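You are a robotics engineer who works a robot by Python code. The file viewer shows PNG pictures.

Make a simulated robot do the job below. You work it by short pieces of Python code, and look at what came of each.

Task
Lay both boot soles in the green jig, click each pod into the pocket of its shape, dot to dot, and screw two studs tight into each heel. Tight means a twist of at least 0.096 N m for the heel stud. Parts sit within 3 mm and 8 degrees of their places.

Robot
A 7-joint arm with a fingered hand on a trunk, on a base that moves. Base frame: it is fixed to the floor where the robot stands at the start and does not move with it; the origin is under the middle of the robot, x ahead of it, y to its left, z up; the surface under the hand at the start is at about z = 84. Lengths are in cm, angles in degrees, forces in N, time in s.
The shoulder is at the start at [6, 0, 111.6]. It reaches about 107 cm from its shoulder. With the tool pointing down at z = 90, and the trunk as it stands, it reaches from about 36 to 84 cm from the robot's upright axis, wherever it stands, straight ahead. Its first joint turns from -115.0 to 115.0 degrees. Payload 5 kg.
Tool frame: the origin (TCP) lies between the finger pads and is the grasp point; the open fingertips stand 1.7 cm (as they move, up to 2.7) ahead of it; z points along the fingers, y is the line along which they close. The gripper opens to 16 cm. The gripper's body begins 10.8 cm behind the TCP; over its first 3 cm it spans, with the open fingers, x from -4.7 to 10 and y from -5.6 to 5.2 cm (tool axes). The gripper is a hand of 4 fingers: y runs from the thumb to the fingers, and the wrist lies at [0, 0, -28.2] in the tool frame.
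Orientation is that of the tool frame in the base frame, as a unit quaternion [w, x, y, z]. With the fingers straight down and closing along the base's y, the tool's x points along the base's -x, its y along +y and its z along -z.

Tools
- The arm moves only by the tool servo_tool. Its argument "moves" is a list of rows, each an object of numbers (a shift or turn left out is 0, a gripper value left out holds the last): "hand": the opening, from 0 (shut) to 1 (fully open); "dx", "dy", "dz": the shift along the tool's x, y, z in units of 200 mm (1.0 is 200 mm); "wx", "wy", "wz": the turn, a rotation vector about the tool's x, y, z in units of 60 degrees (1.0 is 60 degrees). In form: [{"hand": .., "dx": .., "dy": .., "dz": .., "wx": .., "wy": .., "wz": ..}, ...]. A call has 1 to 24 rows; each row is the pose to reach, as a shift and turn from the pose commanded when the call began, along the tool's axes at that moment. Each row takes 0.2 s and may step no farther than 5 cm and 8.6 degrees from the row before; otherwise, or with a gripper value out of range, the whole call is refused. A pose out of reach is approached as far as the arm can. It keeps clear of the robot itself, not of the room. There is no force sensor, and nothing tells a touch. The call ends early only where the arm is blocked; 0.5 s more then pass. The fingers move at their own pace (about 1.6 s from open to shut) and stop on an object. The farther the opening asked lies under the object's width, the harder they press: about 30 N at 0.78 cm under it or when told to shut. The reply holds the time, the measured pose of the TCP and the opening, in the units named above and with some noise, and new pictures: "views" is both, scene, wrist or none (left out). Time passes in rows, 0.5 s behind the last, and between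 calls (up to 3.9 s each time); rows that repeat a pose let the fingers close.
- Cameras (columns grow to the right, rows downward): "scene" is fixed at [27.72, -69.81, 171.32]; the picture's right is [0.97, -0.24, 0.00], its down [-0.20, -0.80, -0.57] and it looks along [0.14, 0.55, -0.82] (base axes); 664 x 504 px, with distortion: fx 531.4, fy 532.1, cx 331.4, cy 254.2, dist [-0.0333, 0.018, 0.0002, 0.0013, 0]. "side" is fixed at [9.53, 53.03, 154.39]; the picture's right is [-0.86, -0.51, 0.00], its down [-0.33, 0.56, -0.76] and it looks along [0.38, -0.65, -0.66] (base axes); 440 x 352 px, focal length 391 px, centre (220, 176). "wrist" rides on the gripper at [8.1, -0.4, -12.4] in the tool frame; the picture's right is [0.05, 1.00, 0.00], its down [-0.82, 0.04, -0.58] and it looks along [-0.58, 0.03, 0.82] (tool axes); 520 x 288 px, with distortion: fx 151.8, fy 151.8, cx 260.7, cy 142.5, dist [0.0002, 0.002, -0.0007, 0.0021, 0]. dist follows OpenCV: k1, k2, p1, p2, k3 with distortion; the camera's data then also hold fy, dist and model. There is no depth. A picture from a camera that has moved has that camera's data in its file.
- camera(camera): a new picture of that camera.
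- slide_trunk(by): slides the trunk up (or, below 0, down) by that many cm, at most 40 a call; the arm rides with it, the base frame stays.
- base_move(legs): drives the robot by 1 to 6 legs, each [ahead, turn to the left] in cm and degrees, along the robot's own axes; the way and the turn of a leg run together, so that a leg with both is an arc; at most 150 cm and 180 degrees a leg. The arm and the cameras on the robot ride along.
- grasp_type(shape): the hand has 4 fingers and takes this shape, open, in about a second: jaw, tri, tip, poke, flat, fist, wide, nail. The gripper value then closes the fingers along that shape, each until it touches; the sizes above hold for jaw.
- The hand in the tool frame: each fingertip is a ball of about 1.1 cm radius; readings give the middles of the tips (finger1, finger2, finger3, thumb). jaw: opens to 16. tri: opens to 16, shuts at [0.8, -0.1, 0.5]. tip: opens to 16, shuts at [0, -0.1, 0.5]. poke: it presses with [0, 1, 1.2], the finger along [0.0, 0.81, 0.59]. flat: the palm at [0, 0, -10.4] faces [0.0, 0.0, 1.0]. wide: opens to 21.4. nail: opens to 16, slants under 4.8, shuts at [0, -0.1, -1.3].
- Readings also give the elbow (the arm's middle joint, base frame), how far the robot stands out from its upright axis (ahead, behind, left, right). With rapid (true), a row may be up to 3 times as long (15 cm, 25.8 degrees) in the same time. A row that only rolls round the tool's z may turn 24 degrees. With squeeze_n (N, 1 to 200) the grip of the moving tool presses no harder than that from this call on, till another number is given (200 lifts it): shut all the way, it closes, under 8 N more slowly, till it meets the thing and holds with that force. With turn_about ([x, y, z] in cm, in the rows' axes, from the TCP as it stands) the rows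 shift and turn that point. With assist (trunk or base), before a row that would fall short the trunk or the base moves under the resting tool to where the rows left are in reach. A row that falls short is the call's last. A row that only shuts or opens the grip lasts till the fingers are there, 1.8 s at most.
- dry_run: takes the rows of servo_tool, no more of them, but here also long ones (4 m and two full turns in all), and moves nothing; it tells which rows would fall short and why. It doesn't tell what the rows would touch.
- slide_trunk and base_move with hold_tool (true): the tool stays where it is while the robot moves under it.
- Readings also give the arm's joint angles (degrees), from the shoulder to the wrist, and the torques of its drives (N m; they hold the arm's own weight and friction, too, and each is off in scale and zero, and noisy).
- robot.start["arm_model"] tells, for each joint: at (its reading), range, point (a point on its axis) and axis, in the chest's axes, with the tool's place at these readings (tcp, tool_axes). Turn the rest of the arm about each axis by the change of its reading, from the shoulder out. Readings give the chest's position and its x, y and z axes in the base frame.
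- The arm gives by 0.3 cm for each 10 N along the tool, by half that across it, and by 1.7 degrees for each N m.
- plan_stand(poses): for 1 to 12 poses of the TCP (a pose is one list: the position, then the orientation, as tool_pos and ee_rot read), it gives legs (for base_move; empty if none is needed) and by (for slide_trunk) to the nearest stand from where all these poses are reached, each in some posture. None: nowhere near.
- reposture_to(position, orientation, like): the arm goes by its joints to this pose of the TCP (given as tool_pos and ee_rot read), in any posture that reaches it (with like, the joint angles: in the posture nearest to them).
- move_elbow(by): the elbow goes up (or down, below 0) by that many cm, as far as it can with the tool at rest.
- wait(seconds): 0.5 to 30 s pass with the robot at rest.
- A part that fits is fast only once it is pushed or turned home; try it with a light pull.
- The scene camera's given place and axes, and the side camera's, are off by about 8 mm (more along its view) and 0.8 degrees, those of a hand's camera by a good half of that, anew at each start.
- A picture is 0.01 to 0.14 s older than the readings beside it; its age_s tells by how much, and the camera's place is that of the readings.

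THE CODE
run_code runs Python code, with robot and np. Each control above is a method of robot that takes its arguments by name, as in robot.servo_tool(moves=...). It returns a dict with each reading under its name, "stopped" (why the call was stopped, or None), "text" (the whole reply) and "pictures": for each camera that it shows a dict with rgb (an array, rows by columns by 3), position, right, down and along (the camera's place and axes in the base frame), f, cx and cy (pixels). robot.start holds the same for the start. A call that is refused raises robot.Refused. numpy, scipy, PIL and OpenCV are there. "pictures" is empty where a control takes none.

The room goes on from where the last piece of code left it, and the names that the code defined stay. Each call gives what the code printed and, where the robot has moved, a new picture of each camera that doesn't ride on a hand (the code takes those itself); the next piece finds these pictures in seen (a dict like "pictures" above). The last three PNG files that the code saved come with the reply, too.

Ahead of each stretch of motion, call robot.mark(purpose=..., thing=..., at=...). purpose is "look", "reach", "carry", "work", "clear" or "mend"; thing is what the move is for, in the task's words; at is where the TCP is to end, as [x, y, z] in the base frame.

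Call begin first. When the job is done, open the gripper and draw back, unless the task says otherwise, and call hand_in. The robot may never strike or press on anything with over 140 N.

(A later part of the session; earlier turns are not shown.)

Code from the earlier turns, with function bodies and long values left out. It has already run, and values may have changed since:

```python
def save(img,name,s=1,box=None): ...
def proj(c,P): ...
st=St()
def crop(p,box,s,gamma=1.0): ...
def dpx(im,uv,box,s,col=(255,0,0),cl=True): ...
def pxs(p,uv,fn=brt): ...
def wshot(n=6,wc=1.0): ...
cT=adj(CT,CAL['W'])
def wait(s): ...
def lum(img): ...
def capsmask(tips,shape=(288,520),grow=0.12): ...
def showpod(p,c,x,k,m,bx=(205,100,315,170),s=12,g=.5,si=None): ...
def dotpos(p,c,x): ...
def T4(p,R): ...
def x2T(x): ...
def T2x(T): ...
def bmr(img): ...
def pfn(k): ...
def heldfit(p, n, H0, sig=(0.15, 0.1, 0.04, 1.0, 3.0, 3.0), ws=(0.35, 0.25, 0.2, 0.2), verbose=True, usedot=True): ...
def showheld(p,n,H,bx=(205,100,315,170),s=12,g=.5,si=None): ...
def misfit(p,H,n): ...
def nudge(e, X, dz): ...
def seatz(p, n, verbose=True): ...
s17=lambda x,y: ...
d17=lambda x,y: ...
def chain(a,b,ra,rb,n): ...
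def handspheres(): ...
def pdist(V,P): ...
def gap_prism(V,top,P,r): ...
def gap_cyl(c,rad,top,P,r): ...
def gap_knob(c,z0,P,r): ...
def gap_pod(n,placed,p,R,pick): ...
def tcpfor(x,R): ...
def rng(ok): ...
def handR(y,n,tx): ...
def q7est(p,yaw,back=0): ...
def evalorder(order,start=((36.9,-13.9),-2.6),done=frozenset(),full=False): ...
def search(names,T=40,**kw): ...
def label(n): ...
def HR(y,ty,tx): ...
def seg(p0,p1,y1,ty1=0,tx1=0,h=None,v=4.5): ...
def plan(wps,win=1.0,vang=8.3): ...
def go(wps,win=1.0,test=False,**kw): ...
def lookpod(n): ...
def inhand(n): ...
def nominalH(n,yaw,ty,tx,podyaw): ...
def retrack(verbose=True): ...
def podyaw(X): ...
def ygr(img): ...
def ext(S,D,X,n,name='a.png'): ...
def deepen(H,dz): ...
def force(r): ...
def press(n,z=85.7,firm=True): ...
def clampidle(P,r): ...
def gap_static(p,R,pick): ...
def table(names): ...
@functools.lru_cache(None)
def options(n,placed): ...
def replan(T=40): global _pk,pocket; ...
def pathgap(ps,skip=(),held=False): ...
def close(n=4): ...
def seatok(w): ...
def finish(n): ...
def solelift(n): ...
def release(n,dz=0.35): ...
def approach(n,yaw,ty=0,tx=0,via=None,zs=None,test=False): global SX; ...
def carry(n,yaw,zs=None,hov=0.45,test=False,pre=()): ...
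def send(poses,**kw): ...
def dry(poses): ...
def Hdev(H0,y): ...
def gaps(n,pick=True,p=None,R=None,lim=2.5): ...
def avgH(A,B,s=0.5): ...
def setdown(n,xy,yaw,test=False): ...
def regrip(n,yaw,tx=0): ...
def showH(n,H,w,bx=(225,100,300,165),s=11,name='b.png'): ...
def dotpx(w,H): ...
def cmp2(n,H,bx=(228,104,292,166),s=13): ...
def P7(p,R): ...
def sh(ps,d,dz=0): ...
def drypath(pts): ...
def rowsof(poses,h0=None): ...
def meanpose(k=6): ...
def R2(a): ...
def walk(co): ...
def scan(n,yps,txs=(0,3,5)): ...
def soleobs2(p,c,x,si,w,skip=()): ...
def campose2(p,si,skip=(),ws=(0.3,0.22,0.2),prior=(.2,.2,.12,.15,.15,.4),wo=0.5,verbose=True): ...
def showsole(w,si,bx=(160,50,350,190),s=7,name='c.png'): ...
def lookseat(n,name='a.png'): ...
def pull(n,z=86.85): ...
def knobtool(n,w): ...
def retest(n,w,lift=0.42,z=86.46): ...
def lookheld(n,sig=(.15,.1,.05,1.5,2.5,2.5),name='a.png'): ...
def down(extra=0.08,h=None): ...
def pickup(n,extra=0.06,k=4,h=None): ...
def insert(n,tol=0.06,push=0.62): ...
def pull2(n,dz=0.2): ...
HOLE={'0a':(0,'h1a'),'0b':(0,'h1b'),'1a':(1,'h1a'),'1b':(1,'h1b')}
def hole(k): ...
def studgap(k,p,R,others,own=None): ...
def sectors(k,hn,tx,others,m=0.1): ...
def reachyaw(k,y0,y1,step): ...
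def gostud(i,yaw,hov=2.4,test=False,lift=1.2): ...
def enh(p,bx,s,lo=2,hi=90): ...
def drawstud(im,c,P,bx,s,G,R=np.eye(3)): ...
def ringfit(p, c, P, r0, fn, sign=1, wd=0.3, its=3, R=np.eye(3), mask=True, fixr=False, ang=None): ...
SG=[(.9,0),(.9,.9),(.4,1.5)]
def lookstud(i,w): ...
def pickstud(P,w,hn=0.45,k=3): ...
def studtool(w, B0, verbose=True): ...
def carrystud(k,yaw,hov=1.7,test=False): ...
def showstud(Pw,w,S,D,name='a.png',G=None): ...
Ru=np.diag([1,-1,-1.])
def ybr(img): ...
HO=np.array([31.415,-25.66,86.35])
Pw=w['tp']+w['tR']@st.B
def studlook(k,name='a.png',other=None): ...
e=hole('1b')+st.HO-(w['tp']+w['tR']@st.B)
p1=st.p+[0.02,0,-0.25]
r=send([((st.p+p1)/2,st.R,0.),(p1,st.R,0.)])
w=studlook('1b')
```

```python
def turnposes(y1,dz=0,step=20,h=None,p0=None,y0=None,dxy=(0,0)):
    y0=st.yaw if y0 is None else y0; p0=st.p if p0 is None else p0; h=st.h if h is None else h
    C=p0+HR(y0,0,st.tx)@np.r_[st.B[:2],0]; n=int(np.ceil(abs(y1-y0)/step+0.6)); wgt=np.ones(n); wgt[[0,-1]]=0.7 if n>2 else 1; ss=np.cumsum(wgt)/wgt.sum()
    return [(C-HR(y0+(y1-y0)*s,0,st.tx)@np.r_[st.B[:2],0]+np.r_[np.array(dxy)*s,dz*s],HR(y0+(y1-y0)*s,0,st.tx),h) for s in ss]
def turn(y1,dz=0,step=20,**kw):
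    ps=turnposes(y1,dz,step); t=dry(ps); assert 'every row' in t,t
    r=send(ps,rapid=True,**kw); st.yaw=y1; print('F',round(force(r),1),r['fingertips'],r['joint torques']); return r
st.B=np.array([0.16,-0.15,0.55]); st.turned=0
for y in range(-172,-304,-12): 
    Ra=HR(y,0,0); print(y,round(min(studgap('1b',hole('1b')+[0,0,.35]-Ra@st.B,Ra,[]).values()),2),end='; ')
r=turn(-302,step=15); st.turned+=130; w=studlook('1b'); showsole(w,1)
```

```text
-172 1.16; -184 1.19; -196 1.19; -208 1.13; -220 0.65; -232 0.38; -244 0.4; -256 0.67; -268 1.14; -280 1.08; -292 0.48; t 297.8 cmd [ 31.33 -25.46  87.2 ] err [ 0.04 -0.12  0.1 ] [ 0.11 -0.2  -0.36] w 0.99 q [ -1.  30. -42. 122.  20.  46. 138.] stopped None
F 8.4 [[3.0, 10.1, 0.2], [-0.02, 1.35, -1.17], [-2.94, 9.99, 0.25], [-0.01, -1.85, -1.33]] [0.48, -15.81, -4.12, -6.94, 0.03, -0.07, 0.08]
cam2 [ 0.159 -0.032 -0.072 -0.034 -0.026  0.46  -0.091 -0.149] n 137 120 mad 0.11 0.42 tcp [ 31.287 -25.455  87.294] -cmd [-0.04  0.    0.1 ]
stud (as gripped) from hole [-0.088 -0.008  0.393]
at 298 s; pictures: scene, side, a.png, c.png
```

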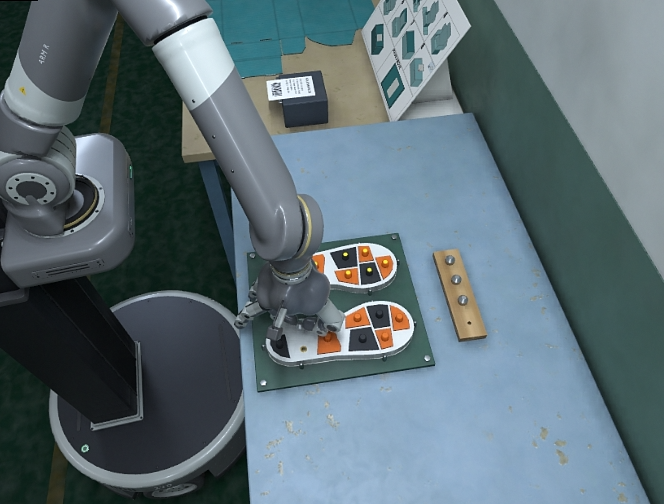

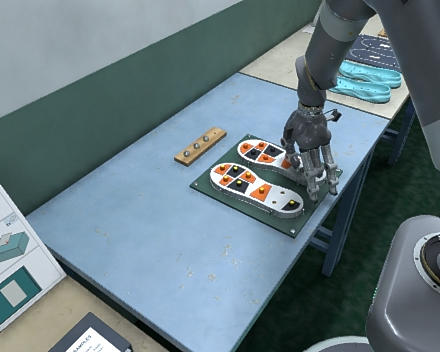

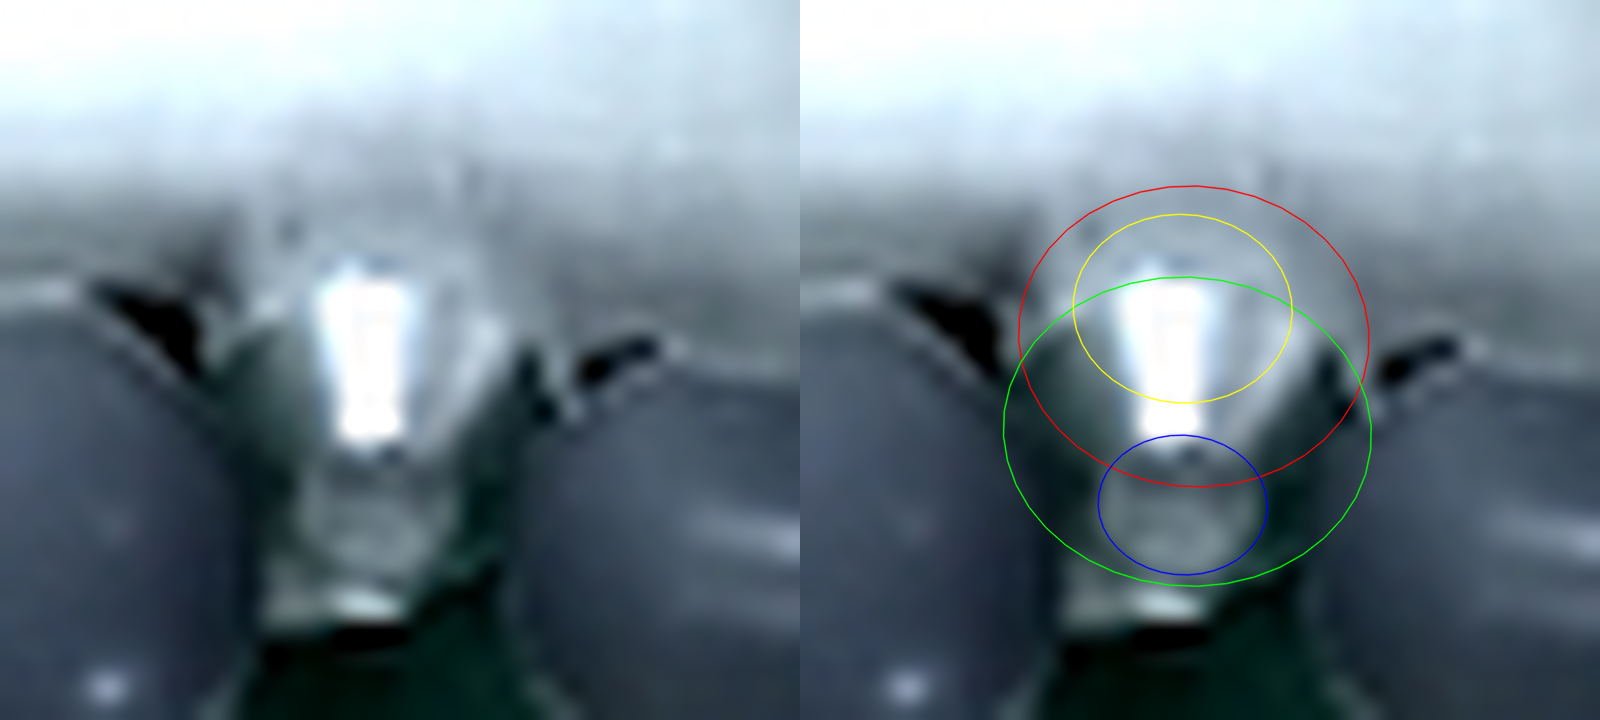

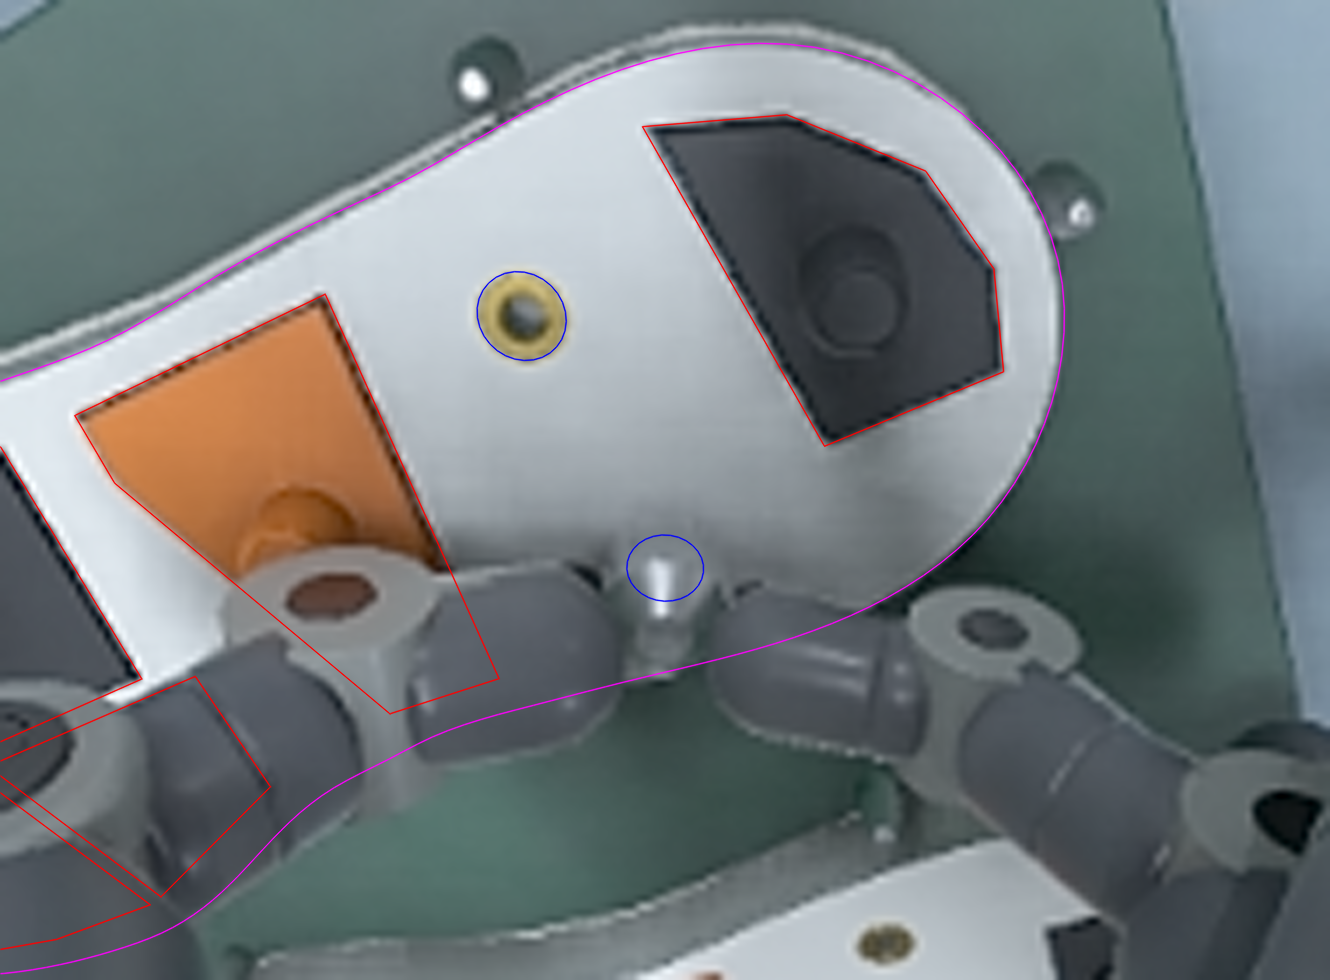

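```python
OPT=1.8/16
def stroke(k,ya,yb,hn,sq=8,push=0.08,step=22,look=True,corr=True):
    # open, turn back to ya, pinch the collar hn above the sole, turn to yb
    w=st.w; Hk=hole(k)+st.HO; off=w['tp']-st.p; off[2]=st.zfree
    if not corr: off[:2]=st.offxy
    st.offxy=off[:2].copy()
    Bn=np.array([0,-0.14,0.1]); C=Hk+[0,0,hn]-off; y0=st.yaw; C0=st.p+st.R@Bn
    def arc(y0,y1,Ca,Cb,h,lead=1.0):
        n=int(np.ceil(abs(y1-y0)/step+0.6)); wgt=np.ones(n); wgt[[0,-1]]=0.7; ss=np.cumsum(wgt)/wgt.sum()
        return [(Ca+(Cb-Ca)*min(1,s*lead)-HR(y0+(y1-y0)*s,0,st.tx)@Bn,HR(y0+(y1-y0)*s,0,st.tx),h) for s in ss]
    ps=[(st.p,st.R,OPT)]+arc(y0,ya,C0,C,OPT,3.0); ps+=[(ps[-1][0],ps[-1][1],0.0)]+arc(ya,yb,C,C-[0,0,push],0.0,2.0)
    t=dry(ps); assert 'every row' in t,t
    r=send(ps,rapid=True,squeeze_n=sq); st.yaw=yb; st.turned+=ya-yb; print('turned',st.turned,'F',round(force(r),1),r['fingertips'],r['joint torques'])
    return r
def studz(k,name='a.png',show=True):
    si=HOLE[k][0]; w=wshot(8); w['hm']=capsmask(st.r['fingertips']); campose2(w,si,prior=(.3,.3,.25,.25,.25,.6)); st.w=w
    Hk=hole(k)+st.HO; a0=np.degrees(np.arctan2(w['tR'][1,0],w['tR'][0,0])); d=np.r_[w['tR'][:2,0],0]
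    # brightness along the stud's near flank, against the height of the collar's foot it would imply
    print('hole in tool',(w['tR'].T@(Hk-w['tp'])).round(3))
    if show:
        bx=(236,116,276,152); im=enh(w,bx,20,2,95); im2=im.copy(); drawstud(im2,w['c'],Hk+[0,0,st.hz],bx,20,SG); save(np.hstack([im,im2]),name)
    return w
st.zfree=-0.10; st.hz=0.4; W1=[w]
r=stroke('1b',-170,-302,0.8); w=studz('1b'); W1.append(w)
```

```text
t 302.7 cmd [ 31.33 -25.59  87.27] err [ 0.08 -0.15  0.04] [ 0.01 -0.26 -0.36] w 0.9 q [ -1.  30. -42. 122.  20.  46. 138.] stopped None
turned 262 F 5.3 [[2.98, 9.33, 0.4], [0.04, 1.51, -1.15], [-2.98, 9.43, 0.52], [-0.01, -1.85, -1.33]] [0.4, -16.99, -4.67, -7.51, 0.04, 0.04, 0.17]
cam2 [ 0.069 -0.151 -0.032  0.045  0.195  0.091 -0.072 -0.168] n 132 117 mad 0.12 0.41 tcp [ 31.219 -25.647  87.312] -cmd [-0.12 -0.06  0.04]
hole in tool [-0.093 -0.173  0.962]
at 303 s; pictures: scene, side, a.png
```

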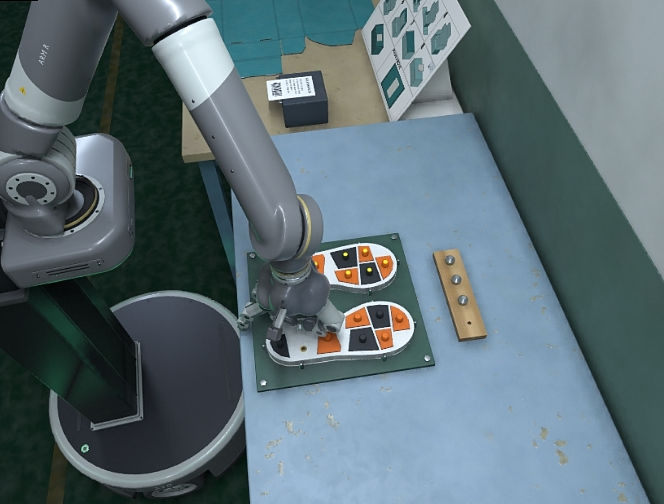

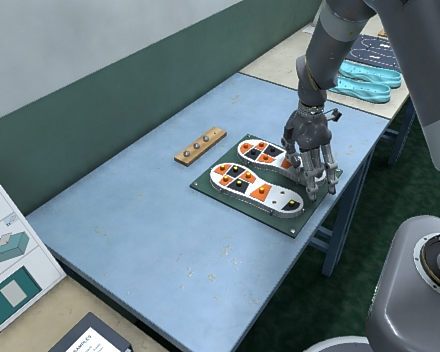

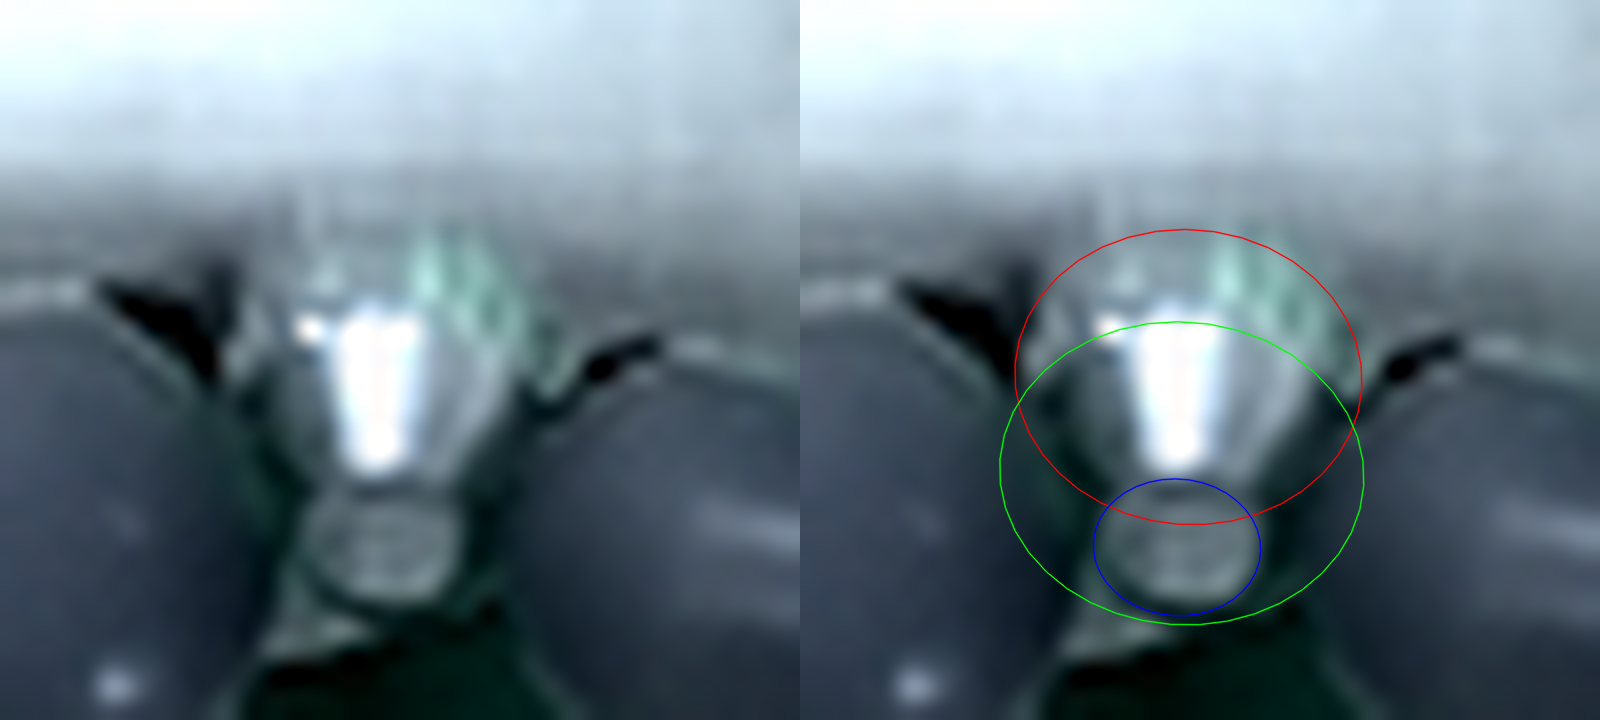

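```python
def flank(w,k,hz0=0.3):
    # profile down the flank that faces the camera, against the height on a cone standing at hz0
    Hk=hole(k)+st.HO; d=w['c']['C']-Hk; d[2]=0; d/=np.linalg.norm(d); sd=np.cross([0,0,1],d)
    hs=np.arange(-0.6,2.6,.02); P=Hk+d*0.65+hs[:,None]*[0,0,1]
    v=np.mean([pxs(w,proj(w['c'],P+sd*s),lum) for s in(-.1,-.05,0,.05,.1)],0); return hs,v
def streak(w,k):
    hs,v=flank(w,k); m=(v>(v.max()+np.median(v))/2); wt=np.clip((v-np.median(v))/(v.max()-np.median(v))-.35,0,.3); return round((wt*hs).sum()/wt.sum()-1.2,3),round(m.sum()*.02,2)
for w_ in W1: print(streak(w_,'1b'))
```

```text
(np.float64(0.331), np.float64(1.32))
(np.float64(0.284), np.float64(1.26))
at 303 s; pictures: none, as the robot has not moved
```

```python
for hn in(0.72,0.68):
    r=stroke('1b',-168,-304,hn,push=0.06); st.hz=0.22; w=studz('1b'); W1.append(w); print(streak(w,'1b'))
```

```text
t 307.4 cmd [ 31.41 -25.52  87.21] err [ 0.18 -0.31  0.19] [-0.2  -0.36 -0.72] w 0.91 q [ -2.  30. -42. 122.  21.  45. 140.] stopped None
turned 398 F 4.9 [[3.05, 9.6, 0.41], [0.04, 1.51, -1.15], [-3.05, 10.24, 0.23], [0.01, -1.8, -1.42]] [-1.78, -17.19, -2.52, -8.12, 0.48, 0.57, 0.08]
cam2 [ 0.166 -0.139 -0.079  0.002  0.016  0.267 -0.036 -0.176] n 117 114 mad 0.12 0.4 tcp [ 31.223 -25.75   87.23 ] -cmd [-0.19 -0.23  0.02]
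hole in tool [-0.183 -0.105  0.881]
(np.float64(0.274), np.float64(1.28))
t 312.1 cmd [ 31.49 -25.36  87.17] err [ 0.03 -0.33  0.  ] [-0.15 -0.21 -0.21] w 1.05 q [ -1.  30. -42. 122.  20.  46. 140.] stopped None
turned 534 F 5.1 [[3.02, 9.5, 0.37], [0.04, 1.51, -1.15], [-2.95, 9.88, 0.32], [0.01, -1.8, -1.42]] [-3.04, -17.49, -1.31, -7.86, 0.88, 1.02, 0.07]
cam2 [ 0.108 -0.132 -0.021  0.009  0.101  0.23  -0.05  -0.164] n 120 116 mad 0.12 0.41 tcp [ 31.291 -25.686  87.14 ] -cmd [-0.2  -0.33 -0.03]
hole in tool [-0.092 -0.089  0.79 ]
(np.float64(0.23), np.float64(1.32))
at 312 s; pictures: scene, side, a.png
```

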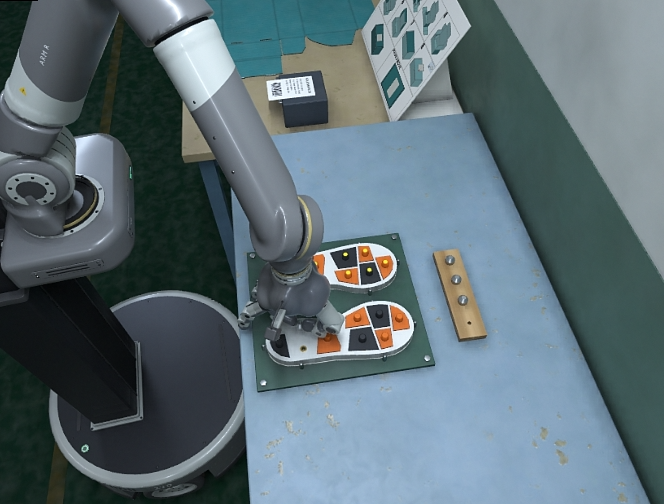

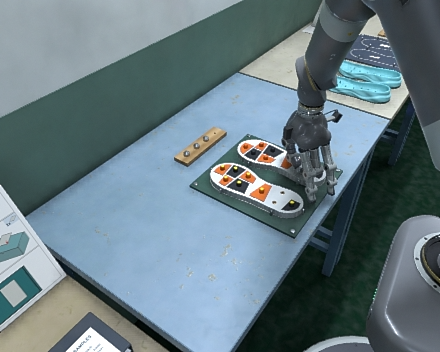

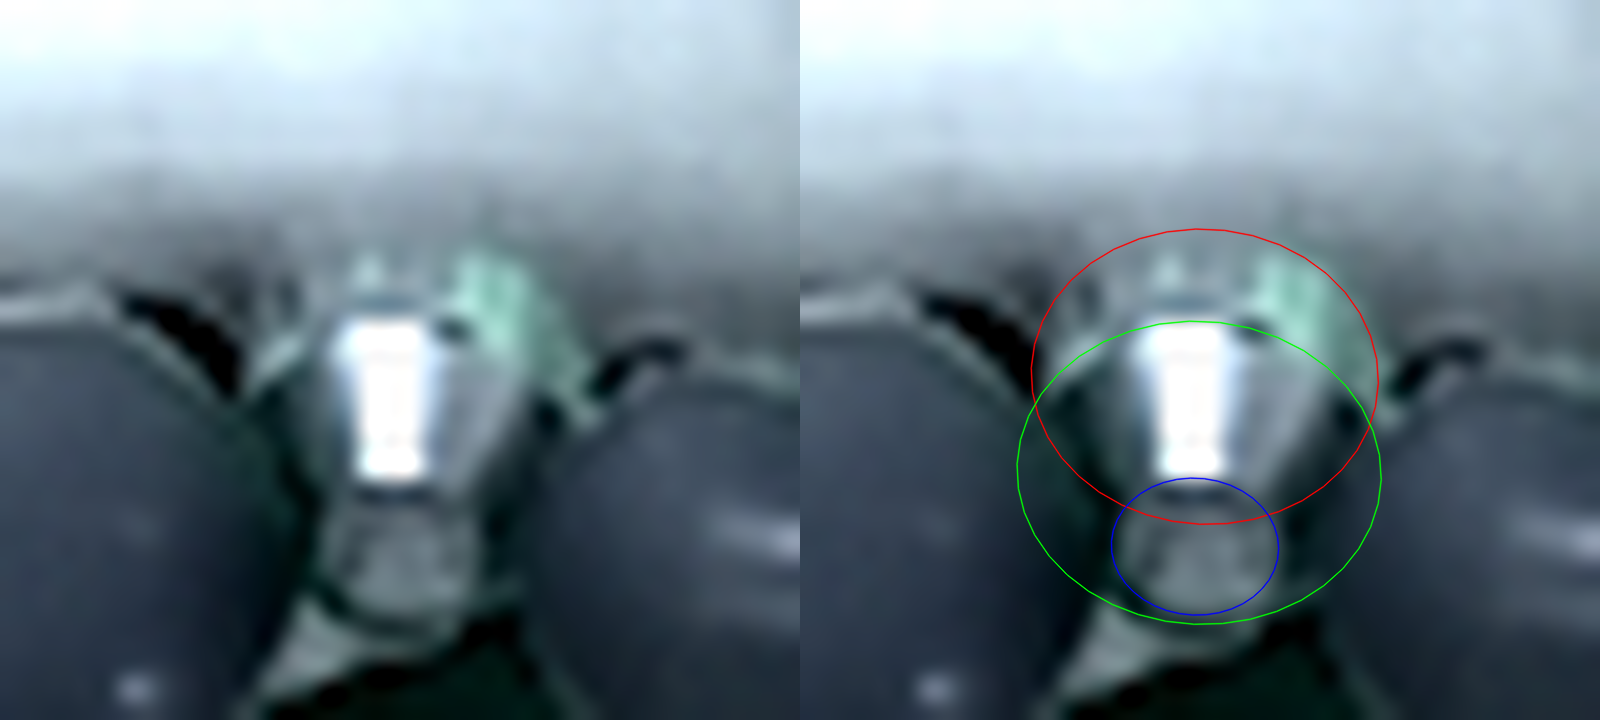

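```python
Bn=np.array([0,-0.14,0.1])
def arc(y0,y1,Ca,Cb,h,lead=1.0,step=22):
    n=int(np.ceil(abs(y1-y0)/step+0.6)); wgt=np.ones(n); wgt[[0,-1]]=0.7 if n>2 else 1; ss=np.cumsum(wgt)/wgt.sum(); Ca=np.array(Ca); Cb=np.array(Cb)
    return [(Ca+(Cb-Ca)*[s,s,min(1,s*lead)]-HR(y0+(y1-y0)*s,0,st.tx)@Bn,HR(y0+(y1-y0)*s,0,st.tx),h) for s in ss]
Hk=hole('1b')+st.HO; Ca=Hk+[0,0,0.72]-[0.11,0.03,-0.1]; Cb=Hk+[0,0,0.72]-[-0.04,0.0,-0.1]
pe=np.r_[(Cb-st.R@Bn)[:2],st.p[2]]
ps=[(pe,st.R,OPT)]+arc(st.yaw,-168,pe+st.R@Bn,Ca,OPT); r=send(ps,rapid=True); st.yaw=-168; print(r['fingertips'],r['joint torques']); st.tq0=np.array(r['joint torques'])
st.hz=0.2; w=studz('1b'); SXn,S,D=retrack()
```

```text
t 314.1 cmd [ 31.33 -25.83  87.27] err [ 0.08 -0.22 -0.02] [-0.23 -0.02  0.29] w 1.8 q [ 28.  24.  -8. 122.  -5.  40.  27.] stopped None
[[2.97, 12.38, -1.54], [-0.04, 1.94, -1.12], [-2.98, 12.43, -1.47], [0.02, -2.22, -1.41]] [0.22, -20.07, -1.37, -8.22, -0.01, -0.11, 0.17]
cam2 [ 0.059 -0.077  0.048  0.023 -0.121  0.592 -0.048 -0.223] n 142 95 mad 0.07 0.4 tcp [ 31.399 -25.935  87.136] -cmd [ 0.07 -0.11 -0.13]
hole in tool [ 0.071 -0.272  0.784]
sole 0 [ 39.672 -14.775  -4.66 ] moved [-0.01 -0.    0.15] vs jig [-0.1   0.    0.22] n 333 0.14
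sole 1 [ 38.624 -28.429  -4.719] moved [0.11 0.02 0.16] vs jig [0.11 0.08 0.07] n 340 0.15
at 314 s; pictures: scene, side, a.png
```

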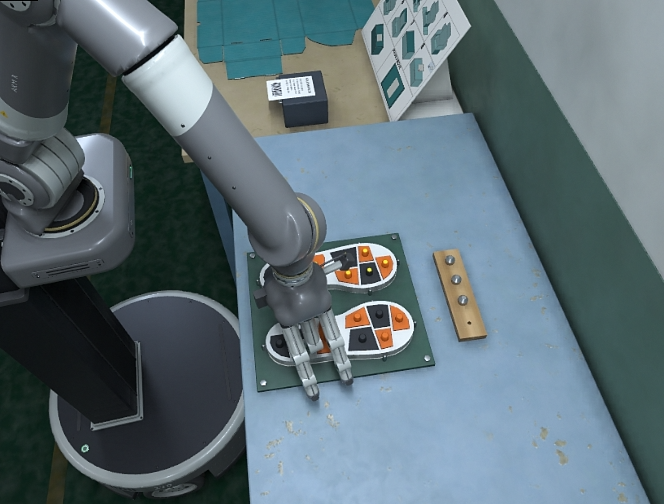

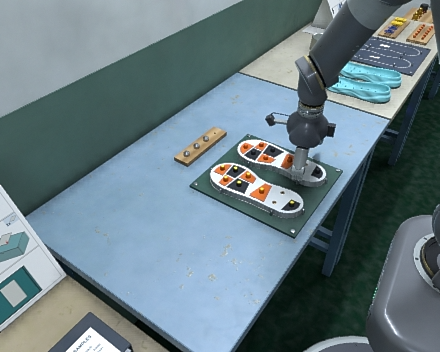

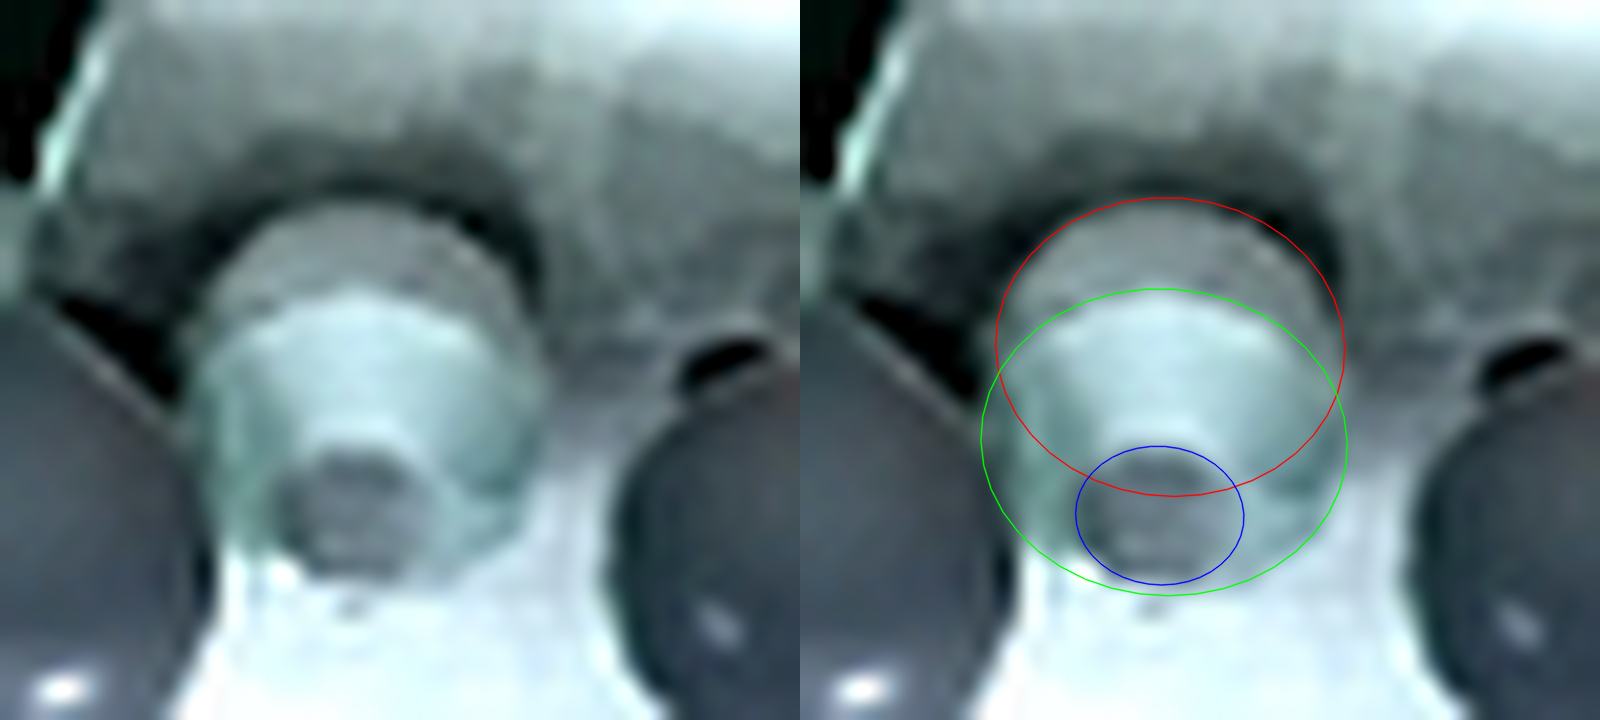

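```python
SX=SXn
def fwd(ya,yb,Ca,Cb,sq=8,push=0.05,step=22,pre=()):
    p0=Ca-HR(ya,0,st.tx)@Bn; Ra=HR(ya,0,st.tx)
    ps=list(pre)+[(p0,Ra,0.0)]+arc(ya,yb,Ca,Cb-[0,0,push],0.0,2.0,step); t=dry(ps); assert 'every row' in t,t
    r=send(ps,rapid=True,squeeze_n=sq); st.yaw=yb; st.turned+=ya-yb; print('turned',st.turned,'F',round(force(r),1),r['fingertips'],r['joint torques']); return r
def back(ya,Ca,step=22):
    return [(st.p,st.R,OPT)]+arc(st.yaw,ya,st.p+st.R@Bn,Ca,OPT,2.0,step)
Ca=st.p+st.R@(Bn+[0.07,-0.13,0]); Ca[2]=st.p[2]-0.1-0.02; Cb=Ca+[0.18,-0.07,0]
r=fwd(-168,-303,Ca,Cb,pre=[(Ca-st.R@Bn,st.R,OPT)]); st.hz=0.15; w=studz('1b'); print(streak(w,'1b'))
```

```text
t 316.6 cmd [ 31.41 -25.54  87.2 ] err [ 0.04 -0.11  0.  ] [-0.05 -0.16 -0.54] w 0.95 q [ -1.  30. -42. 122.  20.  46. 139.] stopped None
turned 669 F 3.2 [[2.95, 9.52, 0.51], [0.03, 1.48, -1.15], [-2.99, 9.5, 0.54], [0.03, -1.92, -1.41]] [-0.16, -17.83, -5.02, -7.98, -0.12, 0.02, 0.1]
cam2 [ 0.09  -0.056  0.001  0.075  0.579 -1.181 -0.102 -0.184] n 133 117 mad 0.14 0.38 tcp [ 31.382 -25.606  87.167] -cmd [-0.03 -0.06 -0.03]
hole in tool [-0.028 -0.14   0.817]
(np.float64(0.151), np.float64(1.36))
at 317 s; pictures: scene, side, a.png
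```

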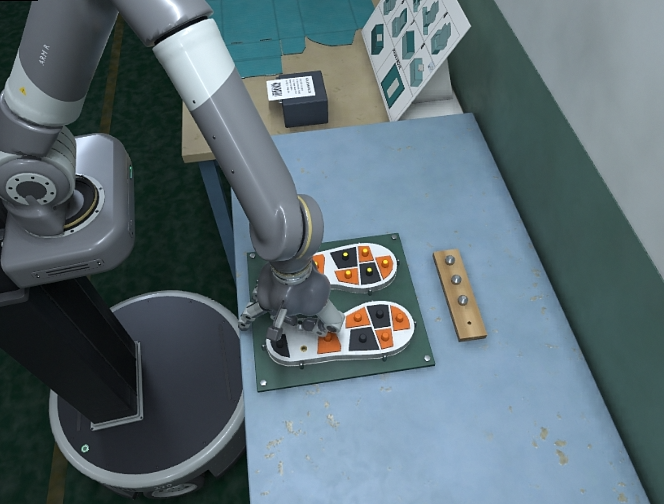

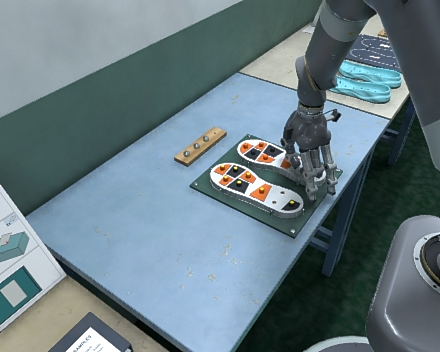

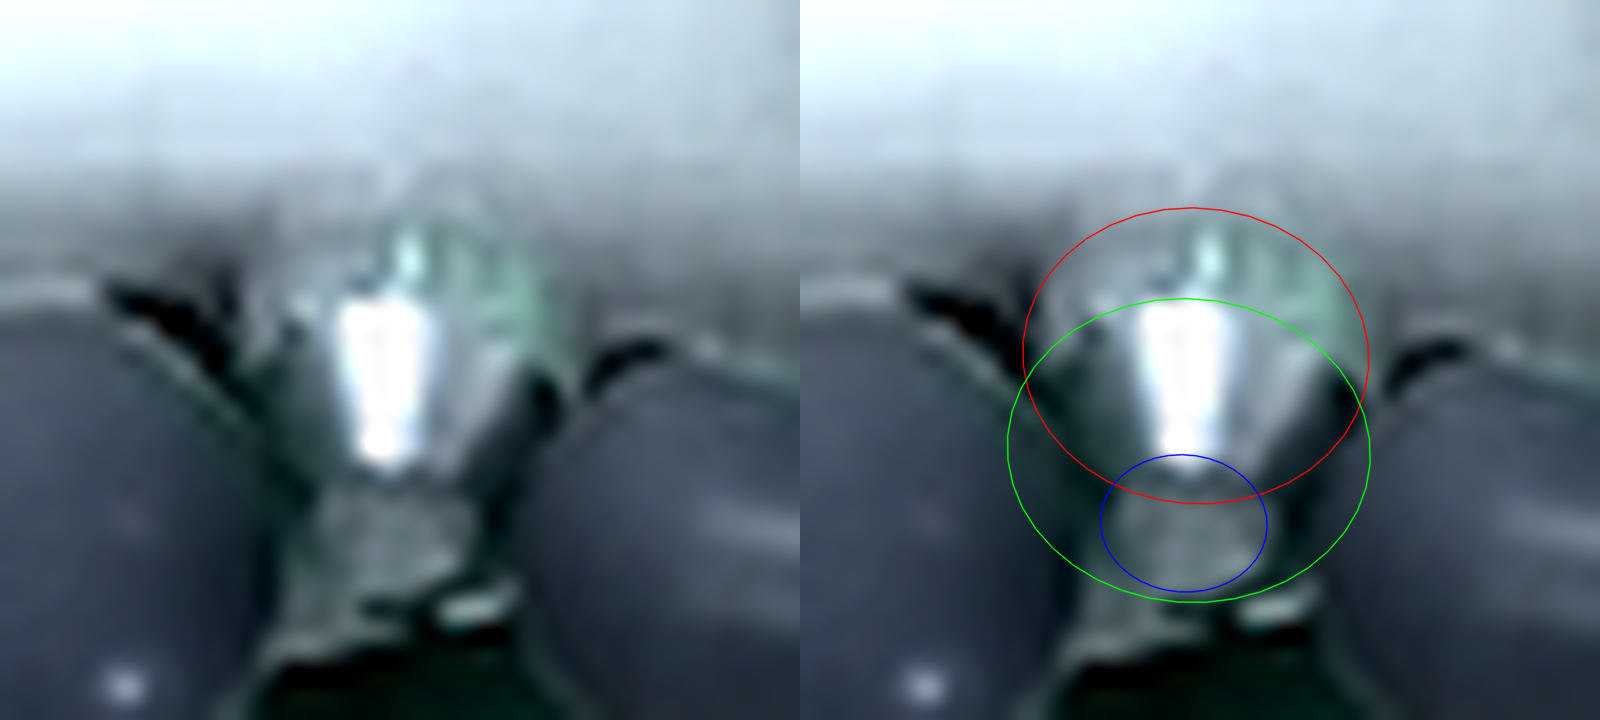

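```python
SXn,S,D=retrack(); showsole(w,1,bx=(120,0,400,200),s=5)
save(crop(S,(245,235,440,395),5,.8),'b.png')
```

```text
sole 0 [ 39.653 -14.777  -4.628] moved [-0.02 -0.    0.03] vs jig [-0.12  0.    0.25] n 312 0.14
sole 1 [ 38.662 -28.407  -5.037] moved [ 0.04  0.02 -0.32] vs jig [ 0.14  0.11 -0.25] n 309 0.15
at 317 s; pictures: c.png, b.png
```

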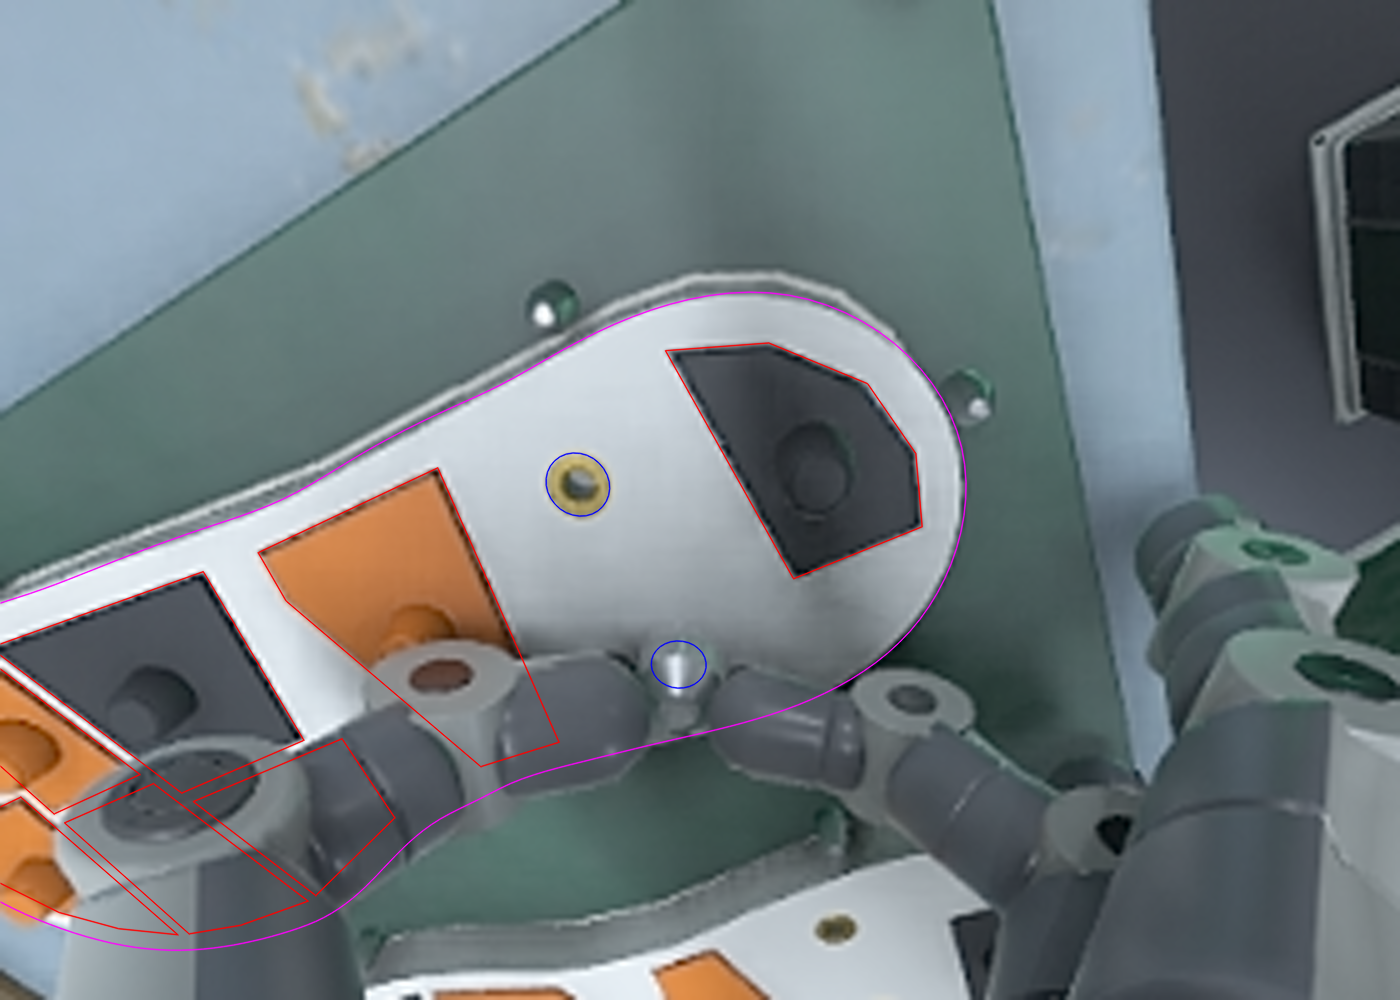

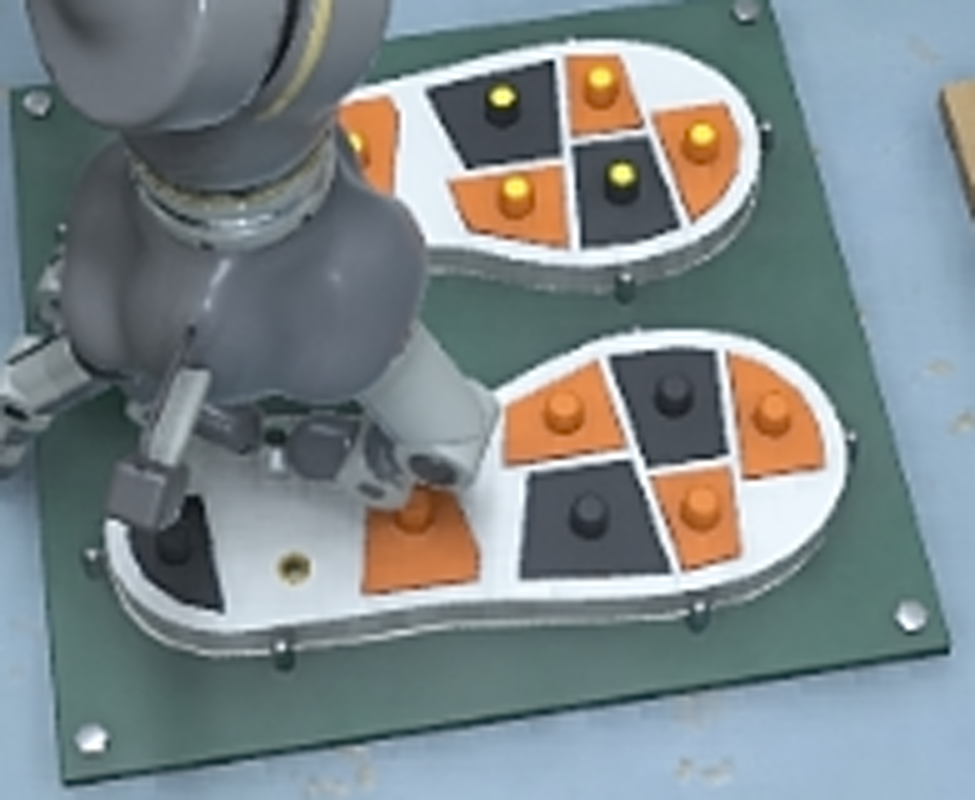

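```python
def stroke(ya,yb,Ca,Cb,sq=8,push=0.05,step=22):
    return fwd(ya,yb,Ca,Cb,sq,push,step,pre=back(ya,Ca))
def showz(w,k,hz,name='a.png'):
    bx=(236,116,276,152); im=enh(w,bx,20,2,95); im2=im.copy(); drawstud(im2,w['c'],hole(k)+st.HO+[0,0,hz],bx,20,SG); save(np.hstack([im,im2]),name)
for i in range(2):
    Ca=Ca-[0,0,0.03]; Cb=Cb-[0,0,0.03]
    r=stroke(-168,-303,Ca,Cb,sq=12); w=studz('1b',show=False); z=streak(w,'1b'); print(z); showz(w,'1b',z[0],'ab'[i]+'.png')
    if abs(r['joint torques'][6]-0.1)>0.09: break
```

```text
t 321.3 cmd [ 31.41 -25.54  87.17] err [ 0.07 -0.12  0.02] [-0.04 -0.41 -0.28] w 0.82 q [ -1.  30. -42. 122.  20.  45. 139.] stopped None
turned 804 F 5.8 [[2.95, 9.44, 0.39], [-0.04, 1.47, -1.11], [-2.94, 9.74, 0.28], [-0.11, -1.79, -1.42]] [0.21, -16.83, -4.14, -7.55, 0.25, -0.05, 0.17]
cam2 [ 0.048 -0.034 -0.003  0.025  0.216 -0.117 -0.096 -0.173] n 131 117 mad 0.12 0.39 tcp [ 31.412 -25.603  87.182] -cmd [ 0.   -0.06  0.01]
hole in tool [-0.009 -0.116  0.832]
(np.float64(0.139), np.float64(1.26))
t 326.0 cmd [ 31.41 -25.54  87.14] err [ 0.14 -0.13  0.09] [ 0.26  0.01 -0.54] w 0.98 q [ -1.  30. -41. 122.  20.  46. 139.] stopped None
turned 939 F 4.3 [[2.97, 9.87, 0.26], [0.02, 1.47, -1.15], [-2.96, 9.45, 0.39], [-0.11, -1.79, -1.42]] [-1.73, -17.31, -3.47, -8.24, 0.45, 0.37, 0.13]
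cam2 [ 0.059 -0.052  0.026  0.006  0.236 -0.27  -0.088 -0.196] n 129 116 mad 0.12 0.35 tcp [ 31.397 -25.628  87.107] -cmd [-0.01 -0.09 -0.03]
hole in tool [-0.037 -0.119  0.757]
(np.float64(0.09), np.float64(1.36))
at 326 s; pictures: scene, side, a.png, b.png
```

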